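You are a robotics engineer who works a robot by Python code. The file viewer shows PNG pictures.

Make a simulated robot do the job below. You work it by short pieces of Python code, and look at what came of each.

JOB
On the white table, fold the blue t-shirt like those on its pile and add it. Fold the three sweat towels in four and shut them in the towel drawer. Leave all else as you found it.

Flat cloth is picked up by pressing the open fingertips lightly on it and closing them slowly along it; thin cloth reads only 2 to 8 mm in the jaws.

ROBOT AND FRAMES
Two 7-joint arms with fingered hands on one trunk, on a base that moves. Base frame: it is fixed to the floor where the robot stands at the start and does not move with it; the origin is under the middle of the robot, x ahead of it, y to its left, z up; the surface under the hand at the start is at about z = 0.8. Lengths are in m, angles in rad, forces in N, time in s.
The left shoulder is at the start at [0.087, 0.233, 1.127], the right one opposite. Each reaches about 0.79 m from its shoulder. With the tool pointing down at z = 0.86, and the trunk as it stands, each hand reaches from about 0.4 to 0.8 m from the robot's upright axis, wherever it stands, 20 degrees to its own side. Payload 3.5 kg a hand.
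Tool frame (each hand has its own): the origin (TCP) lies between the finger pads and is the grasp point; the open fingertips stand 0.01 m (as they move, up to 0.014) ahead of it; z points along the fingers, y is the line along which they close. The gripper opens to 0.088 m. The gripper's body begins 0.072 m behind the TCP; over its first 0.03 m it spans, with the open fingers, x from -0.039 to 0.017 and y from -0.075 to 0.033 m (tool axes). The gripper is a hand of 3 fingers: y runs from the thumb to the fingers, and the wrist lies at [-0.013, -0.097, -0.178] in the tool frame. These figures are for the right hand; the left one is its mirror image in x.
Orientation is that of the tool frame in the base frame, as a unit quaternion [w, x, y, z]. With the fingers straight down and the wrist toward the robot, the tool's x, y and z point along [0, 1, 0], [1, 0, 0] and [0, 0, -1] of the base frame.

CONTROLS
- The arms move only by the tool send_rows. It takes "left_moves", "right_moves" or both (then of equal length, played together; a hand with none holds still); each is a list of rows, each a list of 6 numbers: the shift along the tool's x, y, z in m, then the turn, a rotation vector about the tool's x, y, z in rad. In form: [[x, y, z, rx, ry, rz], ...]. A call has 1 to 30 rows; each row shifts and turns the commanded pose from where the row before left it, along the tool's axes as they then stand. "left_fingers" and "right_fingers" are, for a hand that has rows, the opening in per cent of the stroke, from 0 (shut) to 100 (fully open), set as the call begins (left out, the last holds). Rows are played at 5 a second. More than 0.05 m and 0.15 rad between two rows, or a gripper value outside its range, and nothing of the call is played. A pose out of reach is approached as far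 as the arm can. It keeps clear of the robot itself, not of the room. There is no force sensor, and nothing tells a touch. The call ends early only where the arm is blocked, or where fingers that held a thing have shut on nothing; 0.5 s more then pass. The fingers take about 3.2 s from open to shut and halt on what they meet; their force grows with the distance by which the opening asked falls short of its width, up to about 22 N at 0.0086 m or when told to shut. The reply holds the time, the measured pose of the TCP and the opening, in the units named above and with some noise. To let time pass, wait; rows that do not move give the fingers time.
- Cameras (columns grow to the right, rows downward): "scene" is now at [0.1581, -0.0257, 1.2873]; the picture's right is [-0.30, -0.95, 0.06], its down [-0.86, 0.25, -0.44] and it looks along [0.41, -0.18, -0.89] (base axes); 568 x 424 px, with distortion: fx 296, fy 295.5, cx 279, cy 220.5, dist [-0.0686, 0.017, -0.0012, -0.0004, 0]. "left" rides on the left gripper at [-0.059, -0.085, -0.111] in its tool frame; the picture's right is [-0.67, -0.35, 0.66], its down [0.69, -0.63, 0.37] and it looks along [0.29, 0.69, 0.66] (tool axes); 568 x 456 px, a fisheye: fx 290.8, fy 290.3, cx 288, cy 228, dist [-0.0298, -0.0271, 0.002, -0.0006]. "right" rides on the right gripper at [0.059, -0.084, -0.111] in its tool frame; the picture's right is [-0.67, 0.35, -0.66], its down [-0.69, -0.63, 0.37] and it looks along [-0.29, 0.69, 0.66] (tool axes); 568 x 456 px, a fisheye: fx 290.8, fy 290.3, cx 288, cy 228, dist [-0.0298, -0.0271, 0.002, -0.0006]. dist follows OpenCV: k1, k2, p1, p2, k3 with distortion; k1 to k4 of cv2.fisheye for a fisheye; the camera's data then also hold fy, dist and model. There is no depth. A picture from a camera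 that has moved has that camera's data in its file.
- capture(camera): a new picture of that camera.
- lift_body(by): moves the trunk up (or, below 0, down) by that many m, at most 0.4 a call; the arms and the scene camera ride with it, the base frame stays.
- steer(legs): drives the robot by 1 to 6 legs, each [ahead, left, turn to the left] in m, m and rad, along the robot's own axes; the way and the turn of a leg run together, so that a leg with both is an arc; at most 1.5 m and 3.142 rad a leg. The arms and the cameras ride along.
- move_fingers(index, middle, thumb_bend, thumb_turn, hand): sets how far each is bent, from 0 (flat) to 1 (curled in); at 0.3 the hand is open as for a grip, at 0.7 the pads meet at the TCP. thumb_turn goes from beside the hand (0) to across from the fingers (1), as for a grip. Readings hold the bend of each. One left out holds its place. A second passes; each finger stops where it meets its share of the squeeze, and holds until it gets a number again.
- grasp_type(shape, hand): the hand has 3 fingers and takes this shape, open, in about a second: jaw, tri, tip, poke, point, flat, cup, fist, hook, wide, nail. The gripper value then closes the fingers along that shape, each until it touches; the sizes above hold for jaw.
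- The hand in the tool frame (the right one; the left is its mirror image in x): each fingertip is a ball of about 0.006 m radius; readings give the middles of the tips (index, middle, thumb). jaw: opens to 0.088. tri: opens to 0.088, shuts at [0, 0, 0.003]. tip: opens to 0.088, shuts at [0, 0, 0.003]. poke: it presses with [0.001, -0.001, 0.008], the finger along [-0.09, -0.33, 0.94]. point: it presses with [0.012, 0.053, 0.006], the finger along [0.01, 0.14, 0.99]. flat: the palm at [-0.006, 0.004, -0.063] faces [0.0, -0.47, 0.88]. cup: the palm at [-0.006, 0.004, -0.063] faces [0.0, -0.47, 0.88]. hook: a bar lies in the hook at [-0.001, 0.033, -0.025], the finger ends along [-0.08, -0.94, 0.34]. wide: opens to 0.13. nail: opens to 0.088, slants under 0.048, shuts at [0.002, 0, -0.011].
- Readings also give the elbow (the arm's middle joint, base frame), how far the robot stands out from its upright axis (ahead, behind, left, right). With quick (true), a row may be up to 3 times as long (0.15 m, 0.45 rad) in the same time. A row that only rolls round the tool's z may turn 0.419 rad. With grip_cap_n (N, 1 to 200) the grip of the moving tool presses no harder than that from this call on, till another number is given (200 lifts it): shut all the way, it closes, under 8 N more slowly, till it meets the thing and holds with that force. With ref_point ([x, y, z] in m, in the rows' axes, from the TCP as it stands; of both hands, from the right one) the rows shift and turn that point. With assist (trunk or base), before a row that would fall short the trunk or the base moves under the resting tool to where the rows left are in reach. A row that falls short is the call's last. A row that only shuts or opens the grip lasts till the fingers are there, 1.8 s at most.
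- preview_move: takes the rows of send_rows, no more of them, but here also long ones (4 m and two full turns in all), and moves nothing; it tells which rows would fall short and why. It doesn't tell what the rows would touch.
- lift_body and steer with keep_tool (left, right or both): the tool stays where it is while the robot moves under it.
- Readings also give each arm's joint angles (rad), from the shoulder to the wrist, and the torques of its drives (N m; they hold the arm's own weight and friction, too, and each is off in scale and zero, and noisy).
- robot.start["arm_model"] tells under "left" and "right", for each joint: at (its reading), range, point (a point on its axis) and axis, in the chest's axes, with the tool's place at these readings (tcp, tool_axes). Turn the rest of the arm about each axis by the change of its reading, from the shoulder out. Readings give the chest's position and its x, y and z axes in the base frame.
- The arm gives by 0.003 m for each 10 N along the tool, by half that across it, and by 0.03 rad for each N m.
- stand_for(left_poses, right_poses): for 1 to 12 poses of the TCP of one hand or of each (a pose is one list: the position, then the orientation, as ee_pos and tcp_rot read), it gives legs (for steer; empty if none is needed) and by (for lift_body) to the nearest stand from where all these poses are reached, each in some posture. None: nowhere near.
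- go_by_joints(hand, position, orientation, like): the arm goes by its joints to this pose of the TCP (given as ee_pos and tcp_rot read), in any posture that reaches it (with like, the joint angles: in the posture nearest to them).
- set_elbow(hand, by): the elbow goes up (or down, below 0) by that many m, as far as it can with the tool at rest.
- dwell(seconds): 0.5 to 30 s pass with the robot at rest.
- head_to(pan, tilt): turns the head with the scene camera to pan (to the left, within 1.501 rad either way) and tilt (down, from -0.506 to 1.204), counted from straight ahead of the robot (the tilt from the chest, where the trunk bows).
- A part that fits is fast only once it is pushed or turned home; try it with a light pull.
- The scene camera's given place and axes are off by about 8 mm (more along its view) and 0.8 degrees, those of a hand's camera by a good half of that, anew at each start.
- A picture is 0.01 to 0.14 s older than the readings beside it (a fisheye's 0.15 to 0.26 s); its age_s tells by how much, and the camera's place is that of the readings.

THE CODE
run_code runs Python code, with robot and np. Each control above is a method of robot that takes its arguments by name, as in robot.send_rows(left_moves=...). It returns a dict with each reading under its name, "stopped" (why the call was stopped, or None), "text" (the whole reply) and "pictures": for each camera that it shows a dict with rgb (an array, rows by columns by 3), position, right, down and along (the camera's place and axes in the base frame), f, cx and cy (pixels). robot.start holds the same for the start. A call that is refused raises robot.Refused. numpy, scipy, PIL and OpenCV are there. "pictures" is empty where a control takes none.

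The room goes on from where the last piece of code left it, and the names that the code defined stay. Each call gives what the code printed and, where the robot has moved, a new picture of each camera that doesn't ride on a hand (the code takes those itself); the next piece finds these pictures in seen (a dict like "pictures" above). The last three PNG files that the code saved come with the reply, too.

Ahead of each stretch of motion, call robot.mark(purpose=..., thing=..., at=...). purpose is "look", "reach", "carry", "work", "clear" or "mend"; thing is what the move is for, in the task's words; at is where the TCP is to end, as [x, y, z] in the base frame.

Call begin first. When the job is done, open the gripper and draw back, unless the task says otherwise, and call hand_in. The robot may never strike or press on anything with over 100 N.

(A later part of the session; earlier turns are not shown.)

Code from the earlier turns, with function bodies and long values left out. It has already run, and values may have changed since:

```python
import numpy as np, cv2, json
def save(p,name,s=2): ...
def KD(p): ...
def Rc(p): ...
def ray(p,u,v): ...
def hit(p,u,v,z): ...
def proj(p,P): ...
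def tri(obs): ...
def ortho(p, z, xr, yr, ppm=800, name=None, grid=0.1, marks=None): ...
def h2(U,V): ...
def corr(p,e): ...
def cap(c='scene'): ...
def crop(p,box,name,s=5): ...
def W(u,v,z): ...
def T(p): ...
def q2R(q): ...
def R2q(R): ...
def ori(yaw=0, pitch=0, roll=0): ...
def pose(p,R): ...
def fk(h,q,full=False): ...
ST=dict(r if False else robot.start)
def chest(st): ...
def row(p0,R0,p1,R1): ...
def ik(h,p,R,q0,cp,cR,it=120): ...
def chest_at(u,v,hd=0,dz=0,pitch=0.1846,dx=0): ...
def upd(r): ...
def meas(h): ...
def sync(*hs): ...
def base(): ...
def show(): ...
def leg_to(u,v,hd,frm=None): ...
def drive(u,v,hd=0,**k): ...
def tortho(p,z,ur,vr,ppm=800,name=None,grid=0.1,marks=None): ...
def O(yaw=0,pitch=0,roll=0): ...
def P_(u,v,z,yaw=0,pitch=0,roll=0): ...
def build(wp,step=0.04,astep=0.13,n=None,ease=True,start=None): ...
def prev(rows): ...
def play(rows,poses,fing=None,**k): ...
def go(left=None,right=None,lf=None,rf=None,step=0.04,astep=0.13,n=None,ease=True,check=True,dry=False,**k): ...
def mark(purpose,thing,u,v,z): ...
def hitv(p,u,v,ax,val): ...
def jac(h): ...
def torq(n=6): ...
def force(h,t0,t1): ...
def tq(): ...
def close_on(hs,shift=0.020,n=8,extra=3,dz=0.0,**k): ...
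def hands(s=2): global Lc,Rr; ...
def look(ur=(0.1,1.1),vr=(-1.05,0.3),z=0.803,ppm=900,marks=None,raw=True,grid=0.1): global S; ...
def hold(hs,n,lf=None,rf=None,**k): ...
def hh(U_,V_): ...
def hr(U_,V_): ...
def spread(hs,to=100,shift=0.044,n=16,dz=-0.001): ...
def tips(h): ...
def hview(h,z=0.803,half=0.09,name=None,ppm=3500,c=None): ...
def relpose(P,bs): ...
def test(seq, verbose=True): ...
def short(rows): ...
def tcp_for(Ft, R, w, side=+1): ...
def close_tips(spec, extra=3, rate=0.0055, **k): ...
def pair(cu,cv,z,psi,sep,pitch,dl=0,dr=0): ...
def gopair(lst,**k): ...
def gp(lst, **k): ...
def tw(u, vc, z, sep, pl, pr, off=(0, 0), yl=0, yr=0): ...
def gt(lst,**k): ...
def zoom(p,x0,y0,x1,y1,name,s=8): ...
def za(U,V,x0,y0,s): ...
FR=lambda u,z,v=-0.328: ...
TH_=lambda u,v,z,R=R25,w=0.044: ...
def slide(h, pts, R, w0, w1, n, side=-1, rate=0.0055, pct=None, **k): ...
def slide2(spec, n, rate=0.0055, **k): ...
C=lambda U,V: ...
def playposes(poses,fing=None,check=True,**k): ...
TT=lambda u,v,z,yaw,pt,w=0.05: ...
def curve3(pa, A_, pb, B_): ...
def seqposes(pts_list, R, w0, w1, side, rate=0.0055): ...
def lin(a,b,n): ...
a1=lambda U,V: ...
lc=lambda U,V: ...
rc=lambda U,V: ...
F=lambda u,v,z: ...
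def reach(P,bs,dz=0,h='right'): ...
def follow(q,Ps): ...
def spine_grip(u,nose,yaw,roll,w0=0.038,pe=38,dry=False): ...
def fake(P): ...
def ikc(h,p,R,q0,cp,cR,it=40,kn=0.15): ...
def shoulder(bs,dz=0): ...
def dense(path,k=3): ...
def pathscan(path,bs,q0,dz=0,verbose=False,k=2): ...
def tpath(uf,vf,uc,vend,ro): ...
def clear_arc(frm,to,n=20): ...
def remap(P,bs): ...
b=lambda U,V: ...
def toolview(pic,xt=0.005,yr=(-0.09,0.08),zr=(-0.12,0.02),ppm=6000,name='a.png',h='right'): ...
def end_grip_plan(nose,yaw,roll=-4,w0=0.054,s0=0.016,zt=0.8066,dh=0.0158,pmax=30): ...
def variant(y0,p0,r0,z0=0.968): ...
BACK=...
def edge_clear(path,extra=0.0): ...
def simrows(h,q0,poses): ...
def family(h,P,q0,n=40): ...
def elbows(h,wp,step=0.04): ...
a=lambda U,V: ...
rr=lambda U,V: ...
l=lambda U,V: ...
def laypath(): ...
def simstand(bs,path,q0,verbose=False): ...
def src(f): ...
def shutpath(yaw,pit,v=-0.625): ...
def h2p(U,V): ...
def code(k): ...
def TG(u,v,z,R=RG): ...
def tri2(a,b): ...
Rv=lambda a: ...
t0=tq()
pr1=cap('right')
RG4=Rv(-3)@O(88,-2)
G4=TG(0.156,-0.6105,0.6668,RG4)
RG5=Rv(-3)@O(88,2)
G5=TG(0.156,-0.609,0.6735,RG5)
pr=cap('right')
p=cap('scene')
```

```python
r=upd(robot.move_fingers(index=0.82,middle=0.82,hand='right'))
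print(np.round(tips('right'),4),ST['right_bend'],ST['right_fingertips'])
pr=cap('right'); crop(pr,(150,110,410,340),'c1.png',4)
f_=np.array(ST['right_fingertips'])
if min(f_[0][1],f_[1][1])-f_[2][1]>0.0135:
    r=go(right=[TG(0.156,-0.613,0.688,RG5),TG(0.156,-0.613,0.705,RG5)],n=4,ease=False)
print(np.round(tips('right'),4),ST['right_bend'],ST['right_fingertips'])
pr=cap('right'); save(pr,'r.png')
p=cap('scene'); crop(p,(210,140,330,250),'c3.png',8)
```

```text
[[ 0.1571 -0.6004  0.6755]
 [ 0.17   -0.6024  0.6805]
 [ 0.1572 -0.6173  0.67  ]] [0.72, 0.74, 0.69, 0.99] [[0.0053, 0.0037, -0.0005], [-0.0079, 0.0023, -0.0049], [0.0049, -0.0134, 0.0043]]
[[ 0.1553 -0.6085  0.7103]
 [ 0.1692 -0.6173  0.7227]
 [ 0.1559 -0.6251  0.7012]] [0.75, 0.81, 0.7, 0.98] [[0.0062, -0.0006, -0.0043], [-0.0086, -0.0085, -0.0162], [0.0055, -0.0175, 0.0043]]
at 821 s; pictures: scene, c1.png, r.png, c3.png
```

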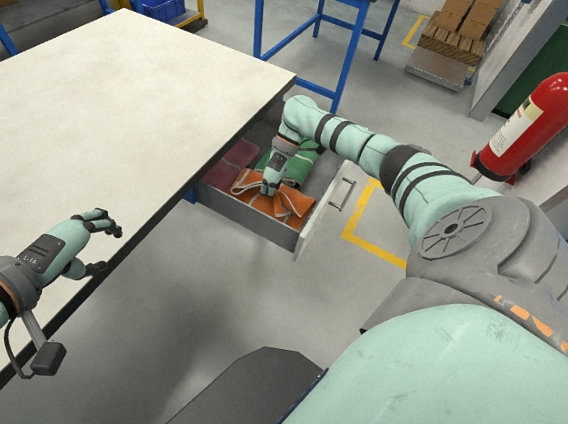

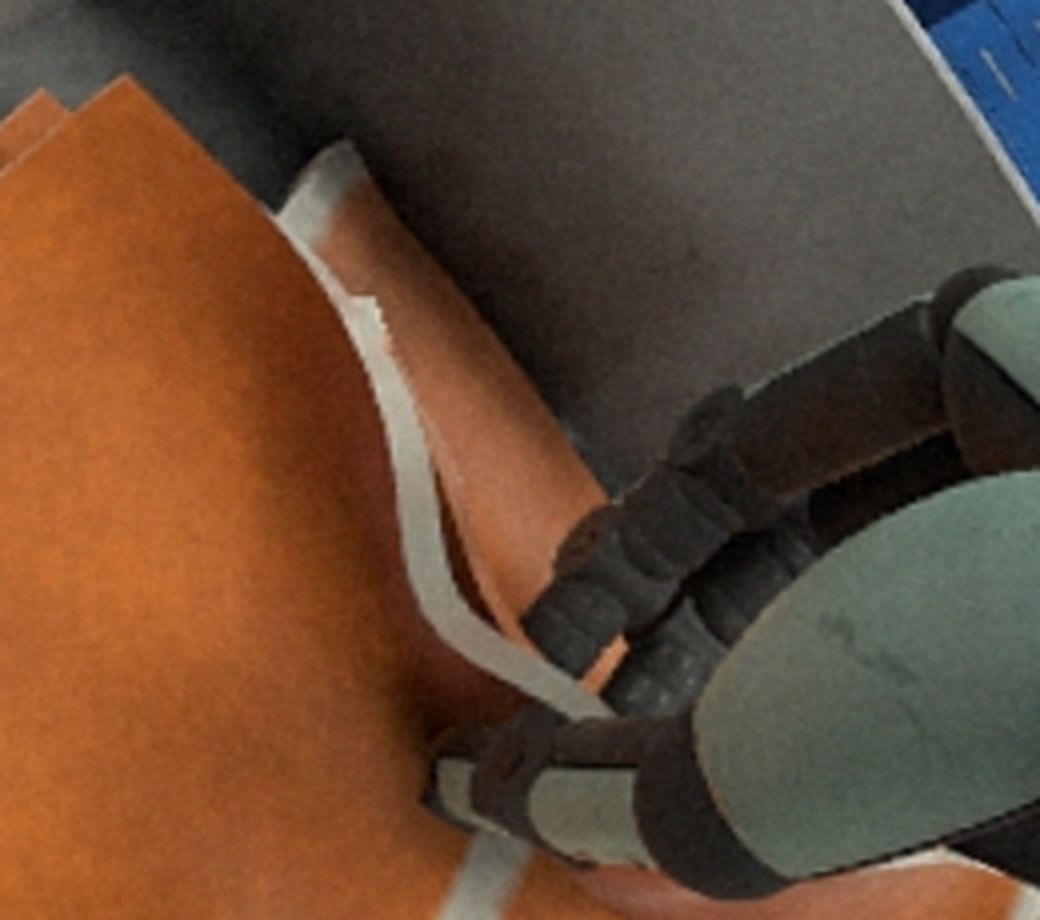

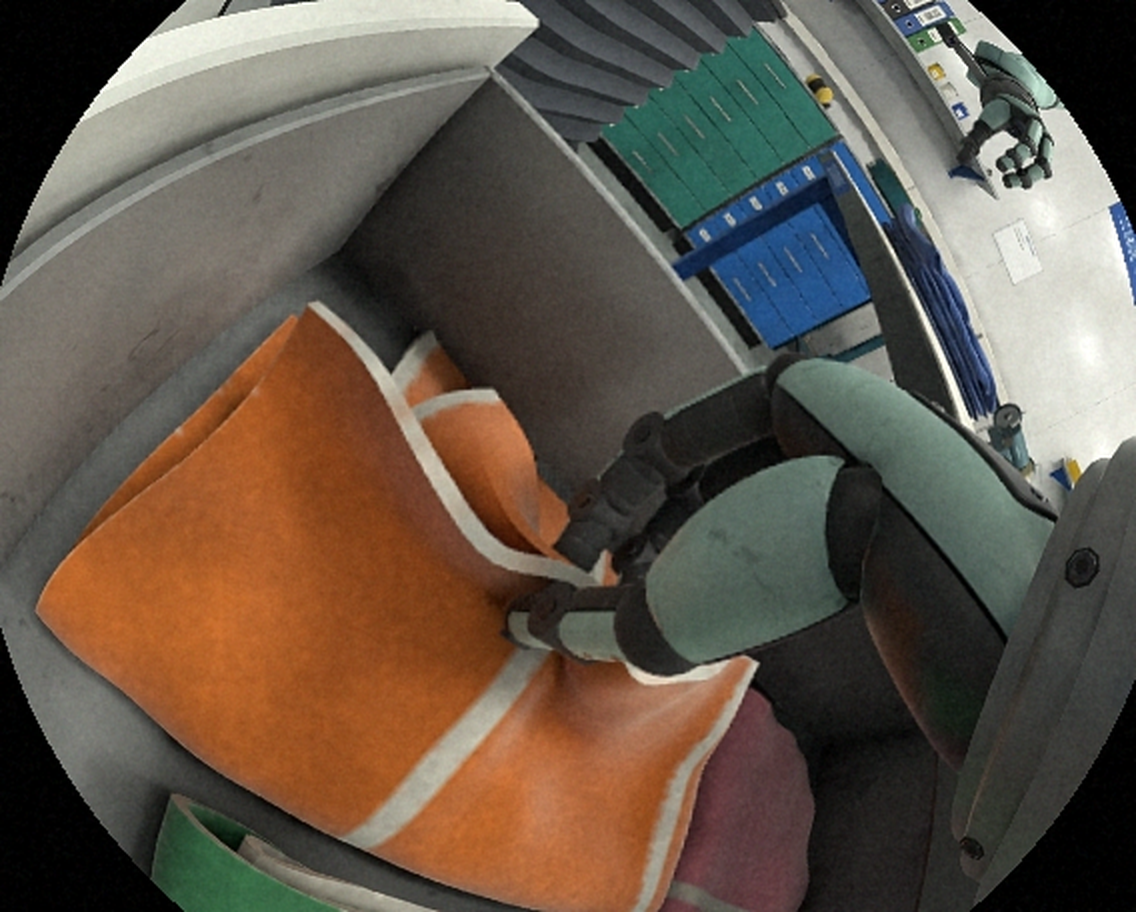

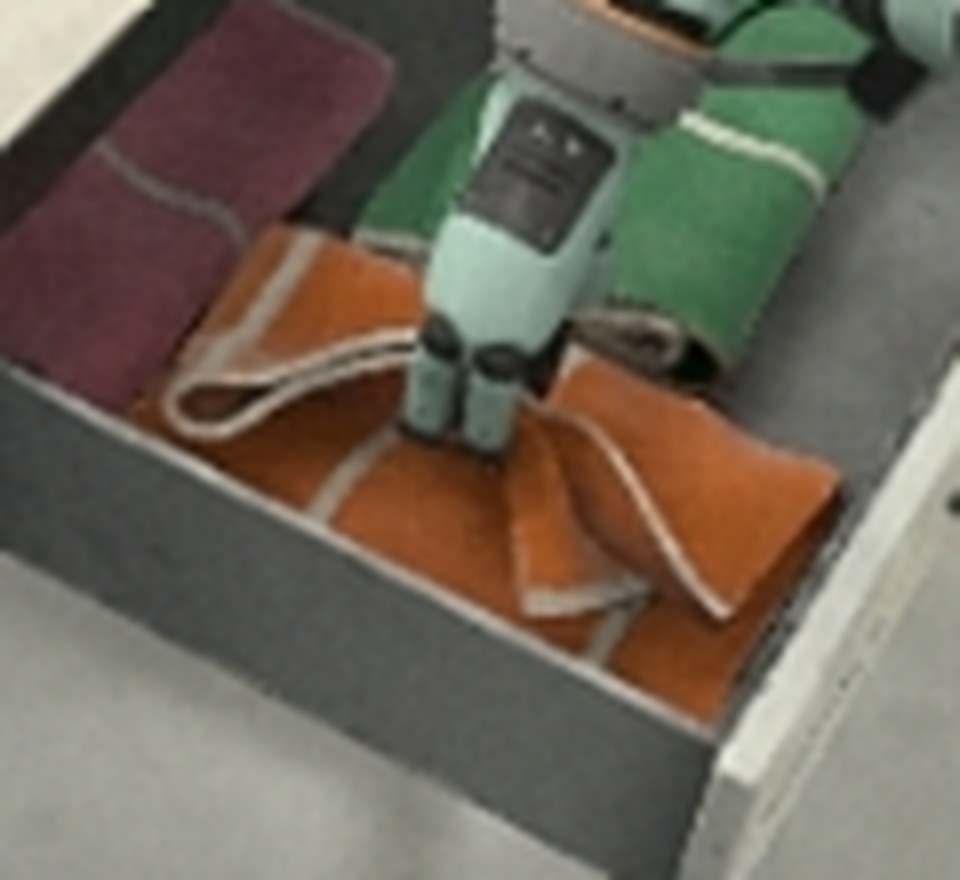

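```python
prA=pr; pA=p
r=go(right=[TG(0.156,-0.600,0.711,RG5),TG(0.156,-0.587,0.710,RG5)],n=5,ease=False)
print(np.round(tips('right'),4),ST['right_bend'],ST['right_fingertips'])
pr=cap('right'); save(pr,'r.png')
p=cap('scene'); crop(p,(210,140,330,250),'c3.png',8)
tortho(pr,0.655,(0.03,0.32),(-0.73,-0.50),3400,'o1.png',0.02)
```

```text
[[ 0.155  -0.5826  0.7151]
 [ 0.1689 -0.5914  0.7275]
 [ 0.1557 -0.5992  0.706 ]] [0.75, 0.81, 0.7, 0.98] [[0.0062, -0.0006, -0.0043], [-0.0086, -0.0085, -0.0162], [0.0055, -0.0175, 0.0043]]
at 823 s; pictures: scene, r.png, c3.png, o1.png
```

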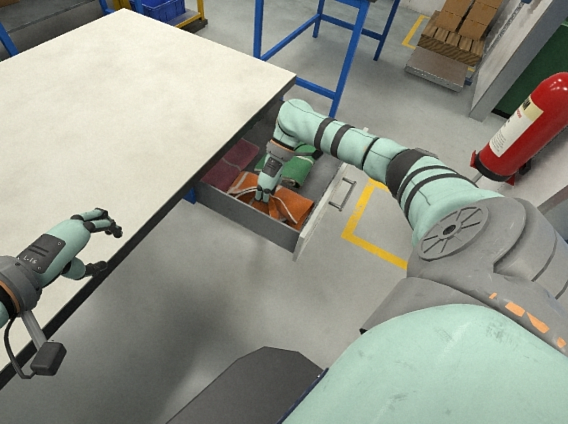

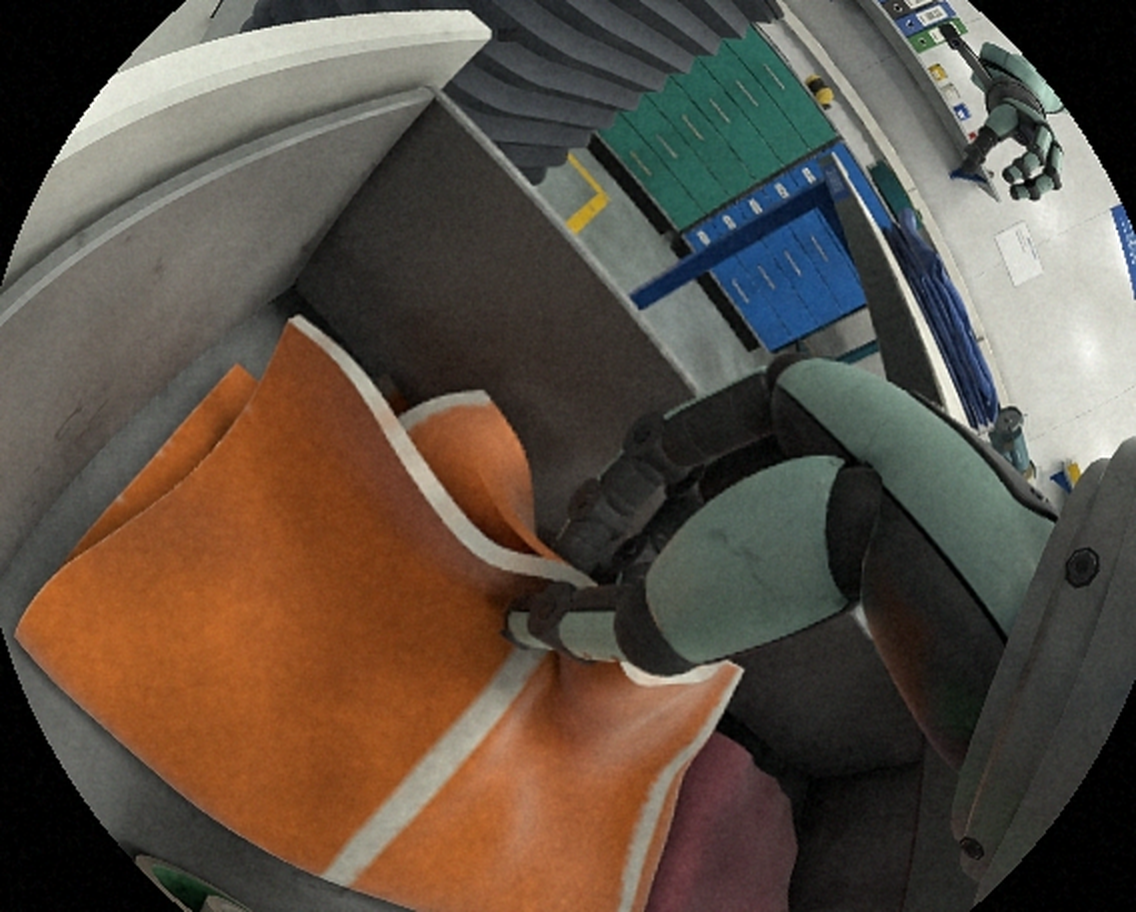

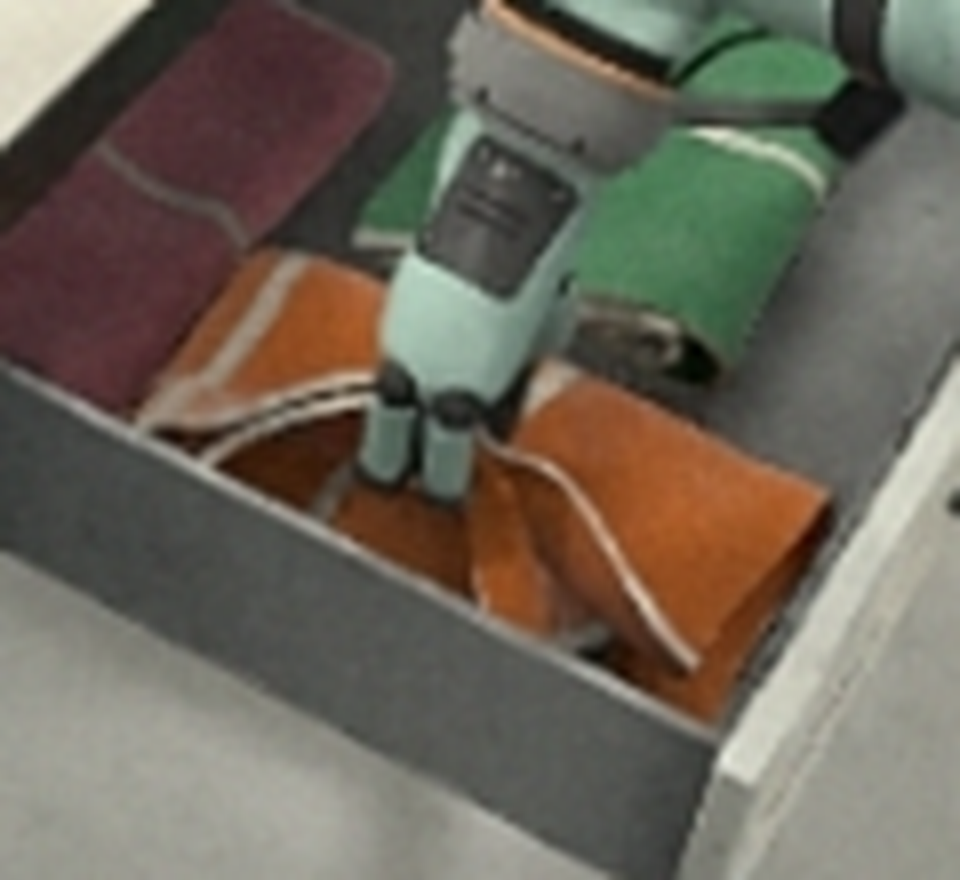

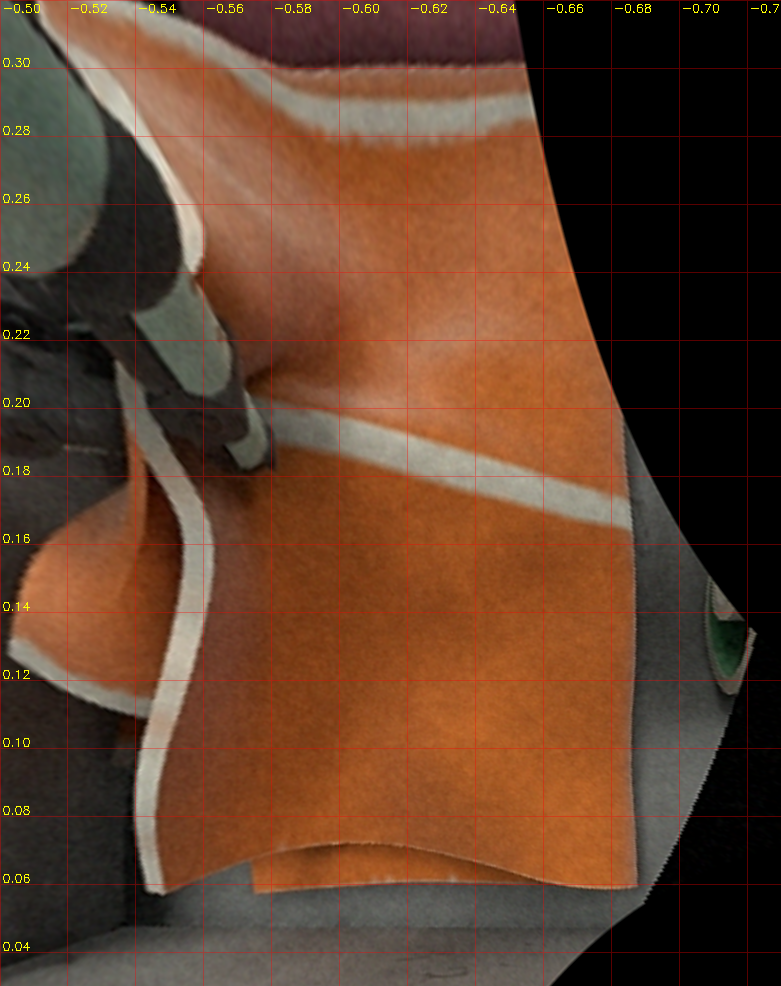

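```python
for nm,a,b in(('L2 corner',(528,605),(497,391)),('L1 corner',(727,612),(313,303)),('crease corner',(170,405),(752,660))):
    X,e=tri([(pA,*za(*a,210,140,8)),(prA,*h2p(*b))]); print(nm,T(X).round(3),np.round(e,4))
X,e=tri([(p,*za(697,665,210,140,8)),(pr,*h2p(295,319))]); print('L1 corner now',T(X).round(3),np.round(e,4))
X,e=tri([(p,*za(143,425,210,140,8)),(pr,*h2p(737,665))]); print('crease corner now',T(X).round(3),np.round(e,4))
X,e=tri([(p,*za(830,492,210,140,8)),(pr,*h2p(17,635))]); print('spine hem now',T(X).round(3),np.round(e,4))
ft=np.array(ST['right_fingertips'])
for pit,v,z in((2,-0.599,0.706),(10,-0.592,0.69),(15,-0.590,0.678)):
    R=Rv(-3)@O(88,pit); P=TG(0.156,v,z,R)
    print(pit,T(P[0]).round(3),'env',max(T(P[0]+R@np.array([0,y,zz]))[1] for y,zz in BACK if T(P[0]+R@np.array([0,y,zz]))[2]<0.745).round(3),'cam',T(P[0]+R@np.array([0.059,-0.084,-0.111])).round(3))
    go(right=[P],dry=True)
```

```text
L2 corner [ 0.121 -0.569  0.693] [0.0008 0.0008]
L1 corner [ 0.067 -0.599  0.695] [0.0011 0.0011]
crease corner [ 0.258 -0.576  0.697] [0.0043 0.0043]
L1 corner now [ 0.066 -0.577  0.694] [0.0011 0.0011]
crease corner now [ 0.255 -0.557  0.702] [0.0001 0.0001]
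spine hem now [ 0.062 -0.685  0.664] [0. 0.]
2 [ 0.162 -0.582  0.711] env -0.54 cam [ 0.094 -0.668  0.816]
1 every row is in reach
10 [ 0.162 -0.576  0.698] env -0.537 cam [ 0.094 -0.676  0.789]
2 every row is in reach
15 [ 0.162 -0.574  0.687] env -0.539 cam [ 0.094 -0.682  0.769]
2 every row is in reach
at 823 s; pictures: scene
```

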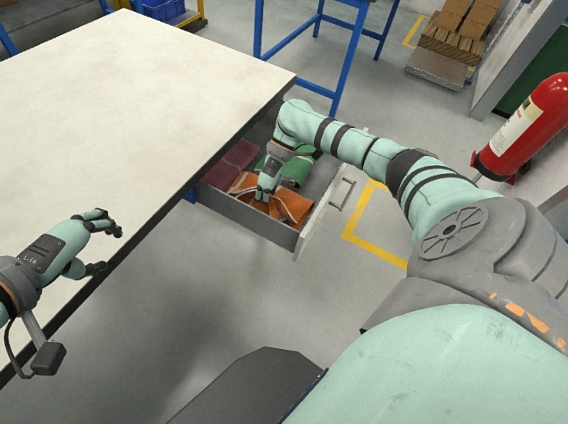

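```python
R6=Rv(-3)@O(88,13)
r=go(right=[TG(0.156,-0.592,0.684,R6)],n=4,ease=False)
print(np.round(tips('right'),4),ST['right_bend'])
pr=cap('right'); tortho(pr,0.658,(0.03,0.32),(-0.73,-0.50),3000,'o1.png',0.02)
r=upd(robot.move_fingers(index=0.58,middle=0.58,thumb_bend=0.66,hand='right'))
print(np.round(tips('right'),4),ST['right_bend'])
pr=cap('right'); save(pr,'r.png')
p=cap('scene'); crop(p,(210,140,330,250),'c3.png',8)
```

```text
[[ 0.1572 -0.5782  0.6936]
 [ 0.1709 -0.5891  0.7055]
 [ 0.159  -0.592   0.6838]] [0.74, 0.81, 0.7, 0.98]
[[ 0.1595 -0.5573  0.6924]
 [ 0.173  -0.5645  0.695 ]
 [ 0.1605 -0.588   0.6865]] [0.57, 0.65, 0.65, 0.99]
at 826 s; pictures: scene, o1.png, r.png, c3.png
```

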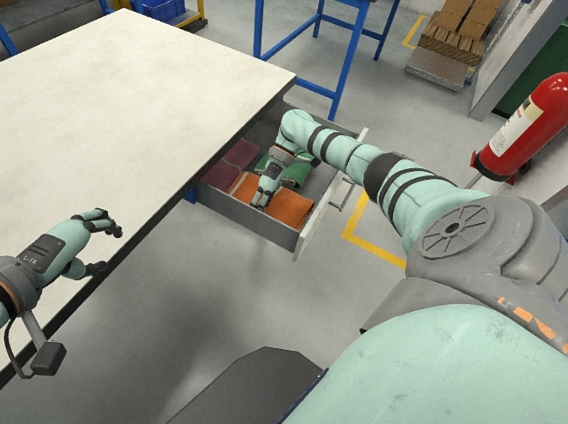

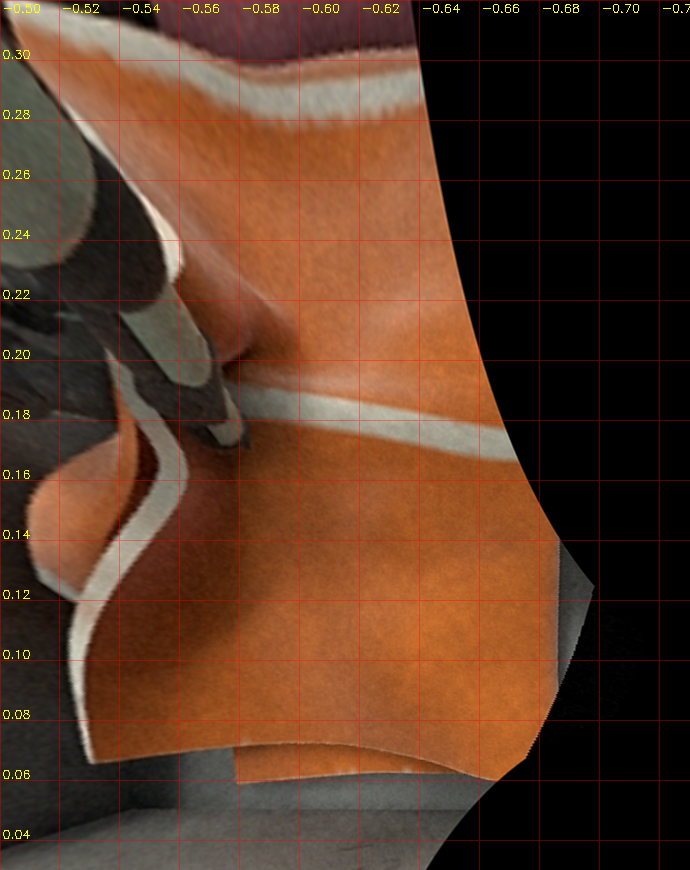

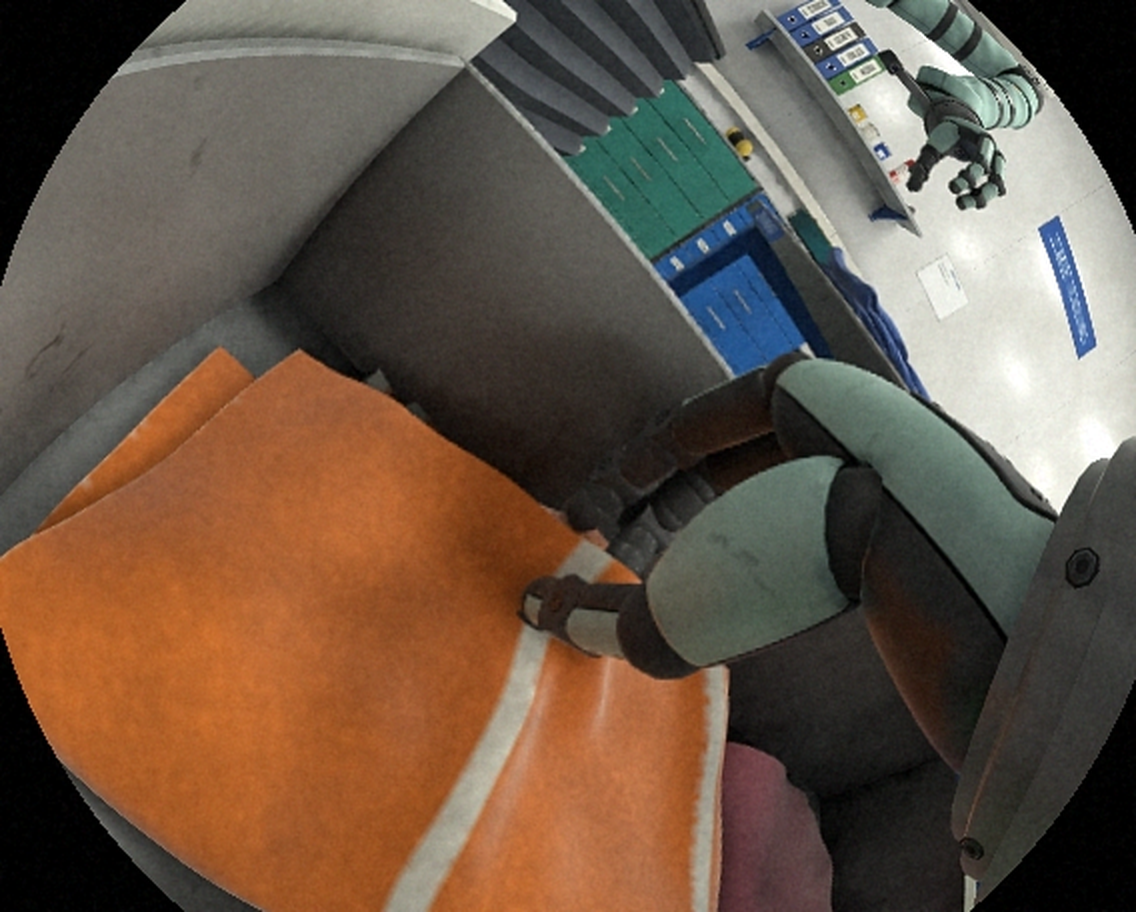

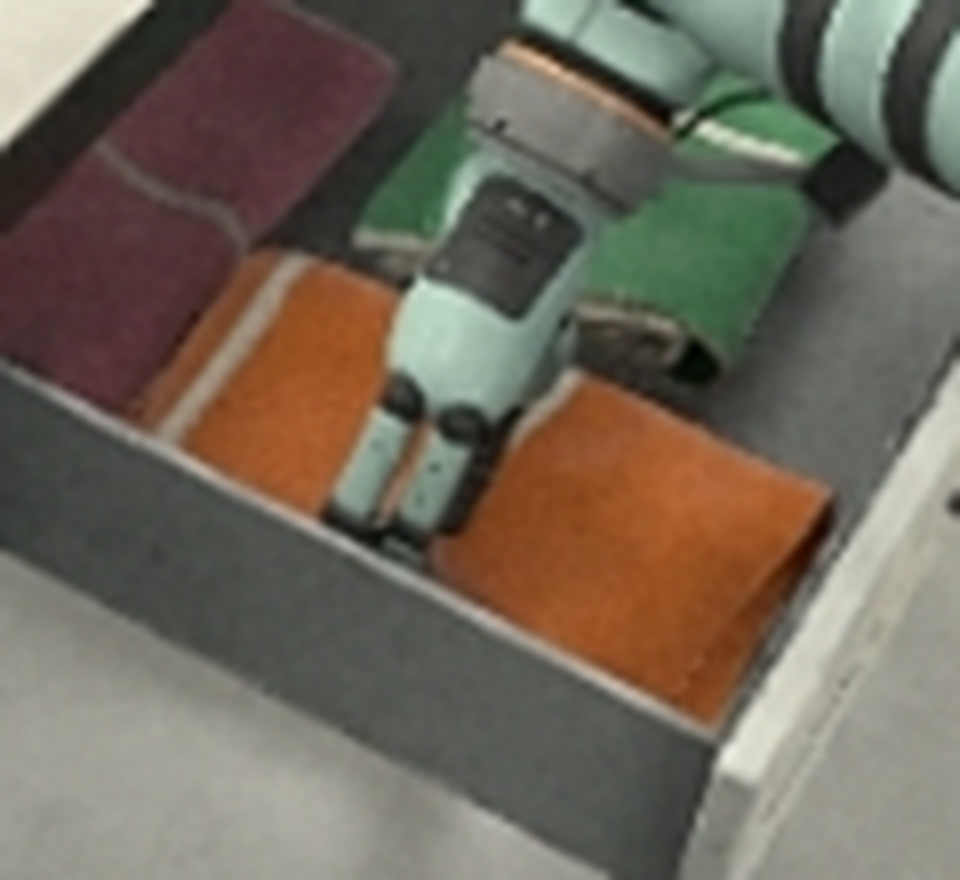

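```python
mark('clear','orange sweat towel',0.10,-0.61,0.82)
wp=[P_(0.16,-0.585,0.725,84,12),P_(0.145,-0.60,0.785,50,12),P_(0.10,-0.61,0.82,0,20)]
cp,cR=chest(ST); print(elbows('right',wp,0.03))
r=go(right=wp,step=0.03,rf=30)
show()
pr=cap('right'); crop(pr,(20,170,280,440),'c2.png',4)
p=cap('scene'); crop(p,(200,130,330,250),'c3.png',8)
tortho(pr,0.66,(0.03,0.34),(-0.75,-0.50),3000,'o1.png',0.02)
```

```text
(array([0.95, 0.96, 0.97, 0.97, 0.98, 0.99, 0.99, 1.  , 1.01, 1.01, 1.02, 1.04, 1.06, 1.11, 1.15]), array([0.9 , 0.98, 1.1 , 1.2 , 1.3 , 1.4 , 1.49, 1.57, 1.65, 1.73, 1.81, 1.89, 1.96, 2.01, 2.04]), array([-2.  , -1.98, -1.86, -1.74, -1.61, -1.47, -1.33, -1.19, -1.05, -0.9 , -0.74, -0.56, -0.35, -0.02,  0.23]), 0.0003)
t 829.2 base [-0.146 -0.085] -0.318 chest [-0.125 -0.095  1.116] pitch 0.182
  left [ 0.2363 -0.2445  0.9192] cmd [ 0.2347 -0.2439  0.92  ] w 0.0334 z [ 0.09 -0.42 -0.91] y [ 0.18 -0.89  0.42] elb [0.28 0.09 1.26] q [ 2.19  0.77 -2.25  2.28  2.52  0.79 -0.93]
  right [ 0.1018 -0.6109  0.8186] cmd [ 0.1  -0.61  0.82] w 0.0266 z [ 0.34  0.   -0.94] y [0.94 0.   0.34] elb [-0.26 -0.62  1.16] q [-0.56  1.75 -0.03  2.05  1.83  0.24 -0.49]
at 829 s; pictures: scene, c2.png, c3.png, o1.png
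```

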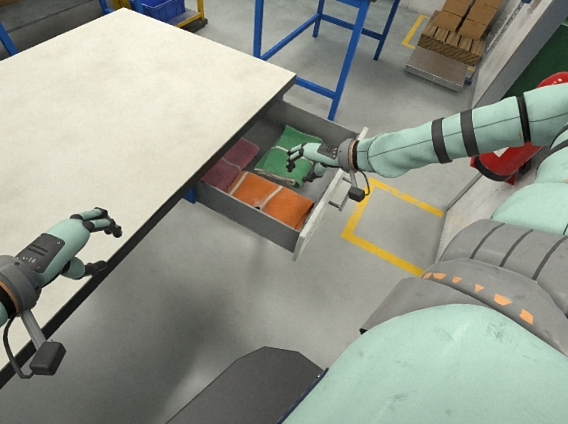

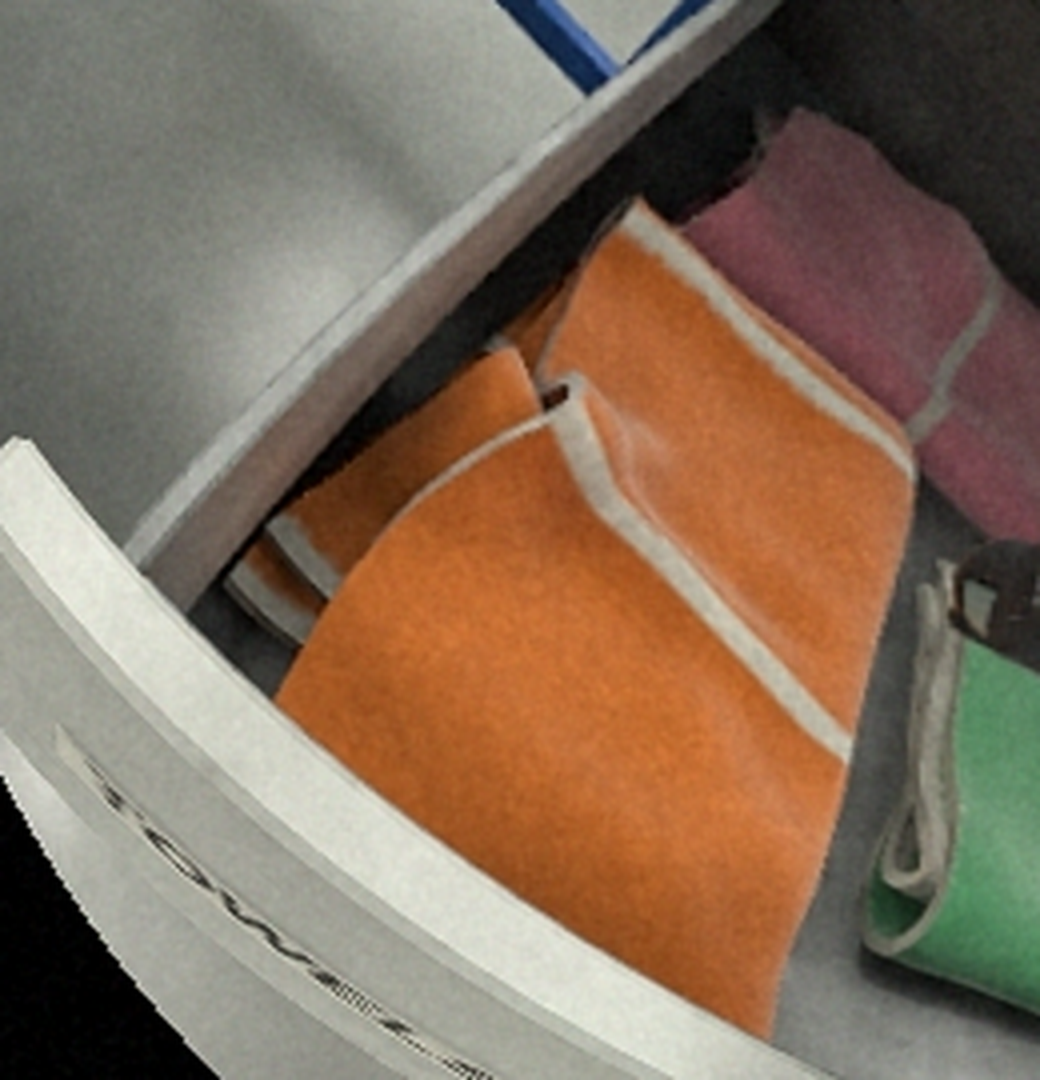

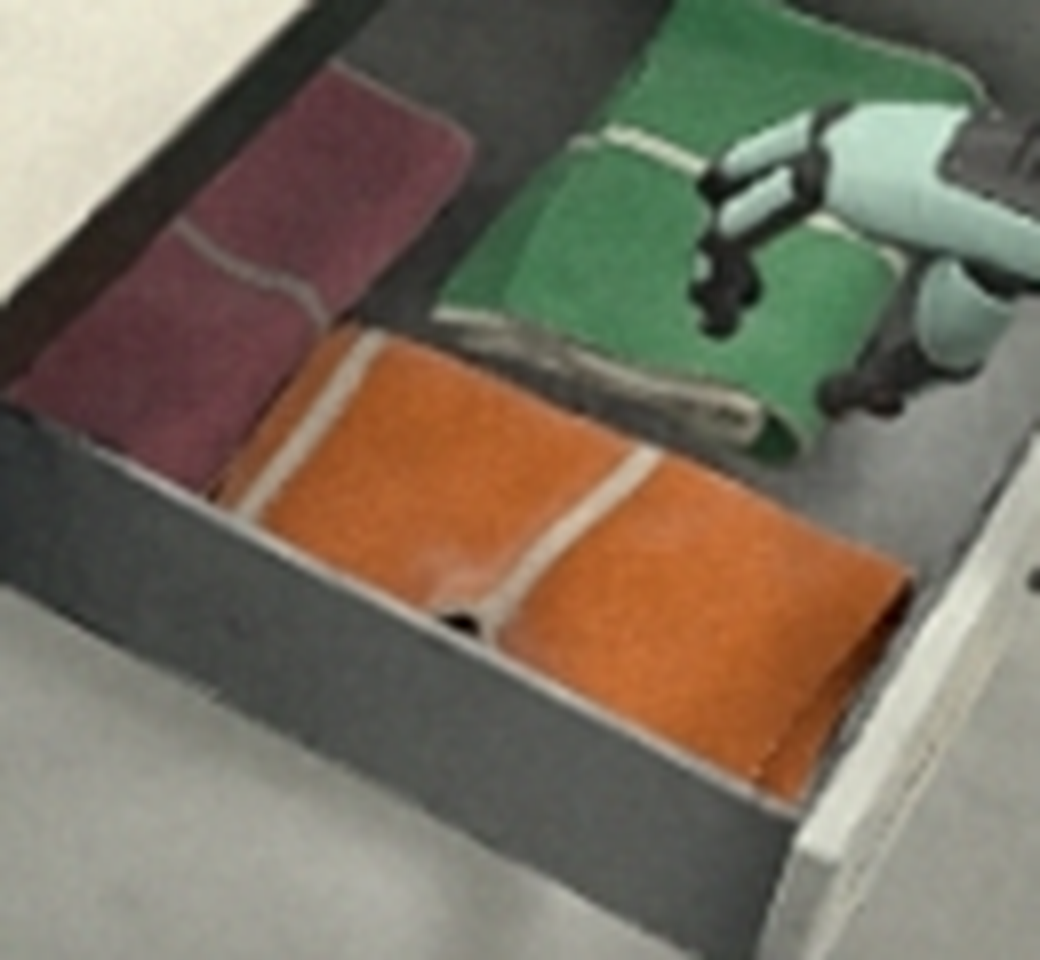

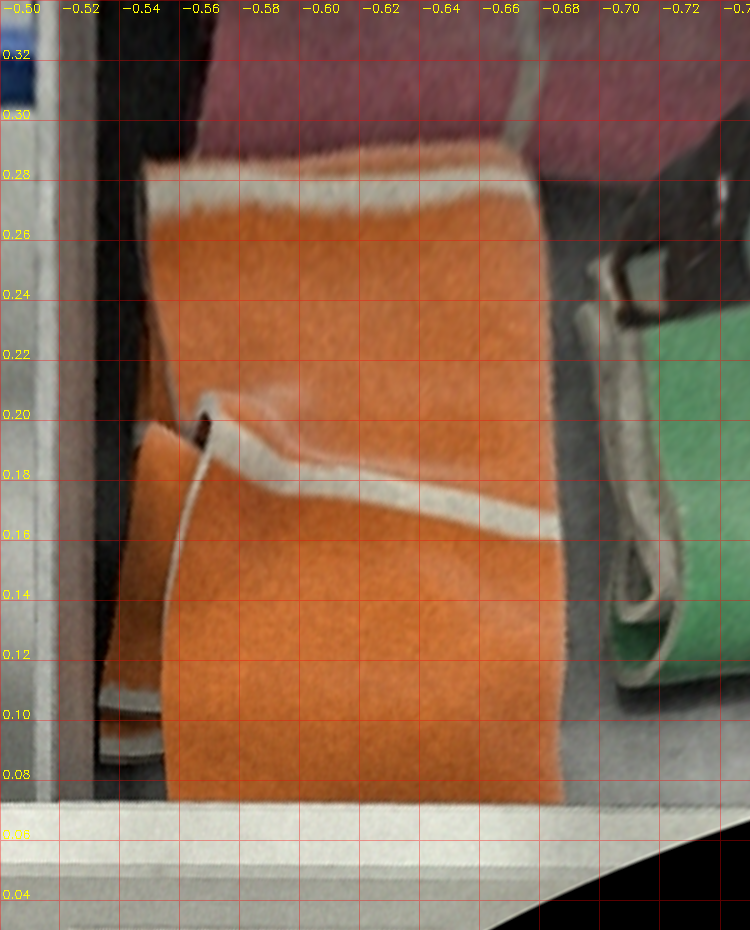

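```python
X,e=tri([(p,*za(466,606,200,130,8)),(pr,*za(574,377,20,170,4))]); print('apex',T(X).round(3),np.round(e,4))
X,e=tri([(p,*za(535,565,200,130,8)),(pr,*za(625,520,20,170,4))]); print('stripe 1',T(X).round(3),np.round(e,4))
X,e=tri([(p,*za(652,452,200,130,8)),(pr,*za(848,752,20,170,4))]); print('stripe spine',T(X).round(3),np.round(e,4))
for z in(0.665,0.672,0.68): print('L2 apex',hitv(pr,*za(505,348,20,170,4),2,z).round(3))
print('L2 corner',hitv(pr,*za(266,524,20,170,4),2,0.655).round(3),'L3',hitv(pr,*za(221,579,20,170,4),2,0.649).round(3))
crop(pr,(120,230,200,310),'c1.png',12)
crop(p,(240,185,280,220),'c3.png',24)
print(T(pr['position']))
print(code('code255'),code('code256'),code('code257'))
```

```text
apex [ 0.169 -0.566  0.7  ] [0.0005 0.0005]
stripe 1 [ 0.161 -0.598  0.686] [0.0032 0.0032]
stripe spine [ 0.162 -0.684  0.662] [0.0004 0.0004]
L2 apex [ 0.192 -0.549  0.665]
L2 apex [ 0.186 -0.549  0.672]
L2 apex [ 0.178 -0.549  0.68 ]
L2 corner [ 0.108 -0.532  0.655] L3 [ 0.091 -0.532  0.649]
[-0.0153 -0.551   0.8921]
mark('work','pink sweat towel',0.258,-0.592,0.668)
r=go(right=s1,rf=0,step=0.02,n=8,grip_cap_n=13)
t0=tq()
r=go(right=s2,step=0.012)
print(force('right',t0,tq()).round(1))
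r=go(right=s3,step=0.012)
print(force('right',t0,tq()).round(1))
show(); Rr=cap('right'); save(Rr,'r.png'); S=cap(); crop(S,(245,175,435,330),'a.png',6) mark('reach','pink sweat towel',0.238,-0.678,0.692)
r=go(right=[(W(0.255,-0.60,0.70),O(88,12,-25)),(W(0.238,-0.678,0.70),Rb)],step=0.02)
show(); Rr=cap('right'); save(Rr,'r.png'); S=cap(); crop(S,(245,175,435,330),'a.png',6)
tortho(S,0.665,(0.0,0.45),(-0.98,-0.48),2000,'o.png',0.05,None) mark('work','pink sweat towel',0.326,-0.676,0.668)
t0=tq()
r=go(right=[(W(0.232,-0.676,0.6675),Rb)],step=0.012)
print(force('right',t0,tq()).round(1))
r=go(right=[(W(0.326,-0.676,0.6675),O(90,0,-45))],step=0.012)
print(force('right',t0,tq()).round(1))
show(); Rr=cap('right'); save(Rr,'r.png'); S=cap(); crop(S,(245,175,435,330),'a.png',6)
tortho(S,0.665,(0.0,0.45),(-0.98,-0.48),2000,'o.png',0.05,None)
at 829 s; pictures: c1.png, c3.png
```

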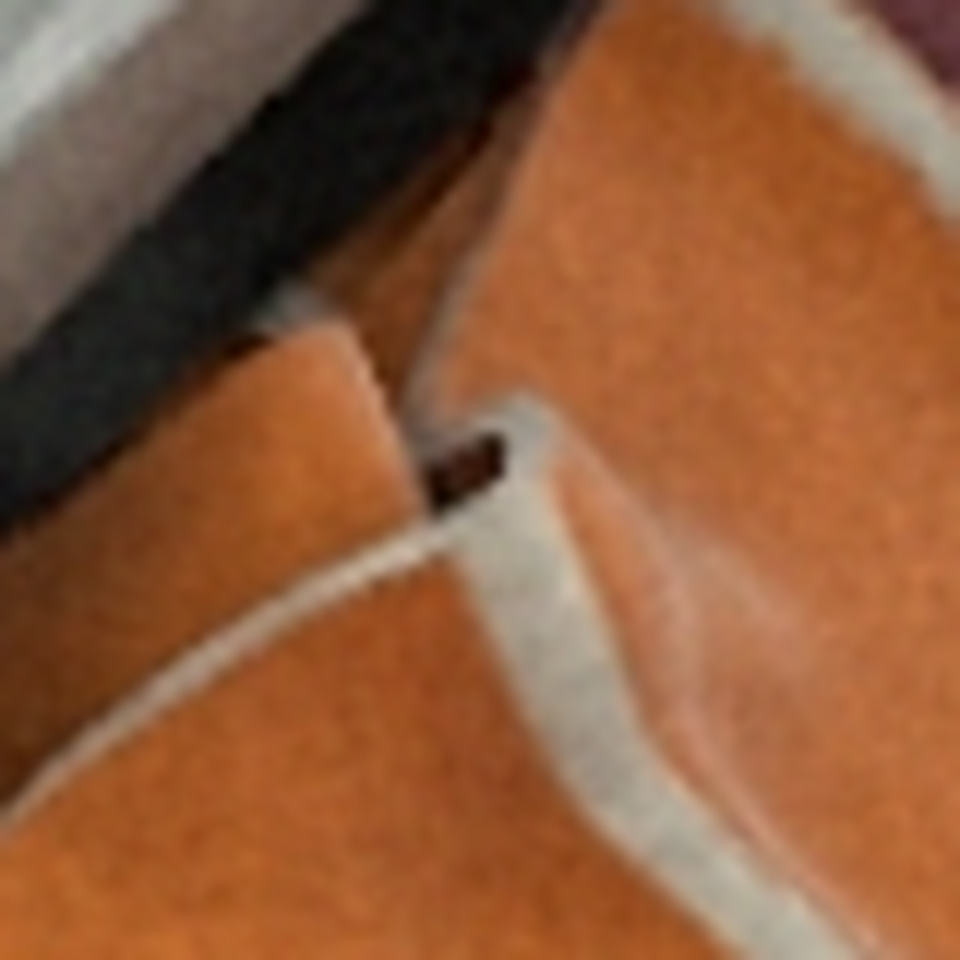

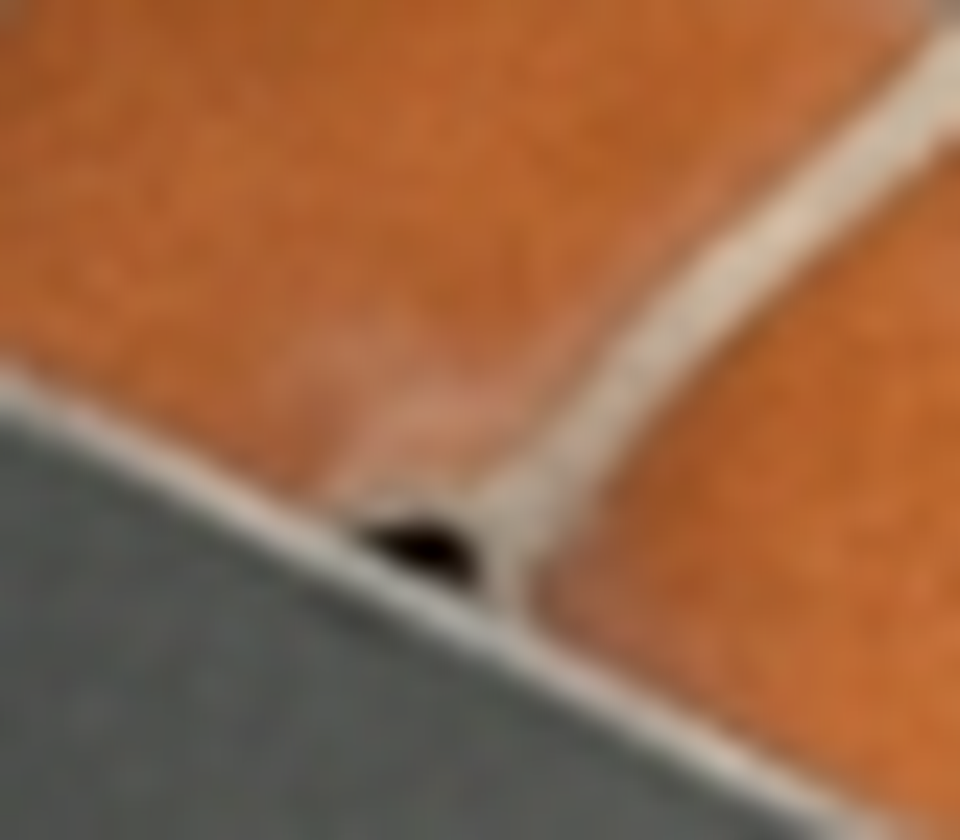

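```python
mark('mend','orange sweat towel',0.167,-0.572,0.672)
wp=[P_(0.145,-0.585,0.78,0,8),P_(0.168,-0.572,0.725,0,1),P_(0.167,-0.572,0.700,0,0)]
cp,cR=chest(ST); print(elbows('right',wp,0.025))
r=go(right=wp,step=0.025,rf=4)
pr=cap('right'); crop(pr,(130,130,410,380),'c1.png',4)
t0=tq()
r=go(right=[P_(0.165,-0.572,0.6725,0,1)],n=5,ease=False)
print(np.round(tips('right'),4),force('right',t0,tq()))
pr=cap('right'); crop(pr,(130,130,410,380),'c2.png',4)
```

```text
(array([1.16, 1.15, 1.15, 1.16, 1.15, 1.15, 1.14, 1.13, 1.12]), array([2.05, 2.07, 2.06, 2.03, 1.99, 1.93, 1.87, 1.83, 1.81]), array([0.24, 0.22, 0.24, 0.28, 0.31, 0.33, 0.33, 0.33, 0.33]), 0.0003)
[[ 0.1731 -0.567   0.6674]
 [ 0.1747 -0.5819  0.6678]
 [ 0.1591 -0.5722  0.6685]] [ 0.983  -0.0785  0.7181]
at 833 s; pictures: scene, c1.png, c2.png
```

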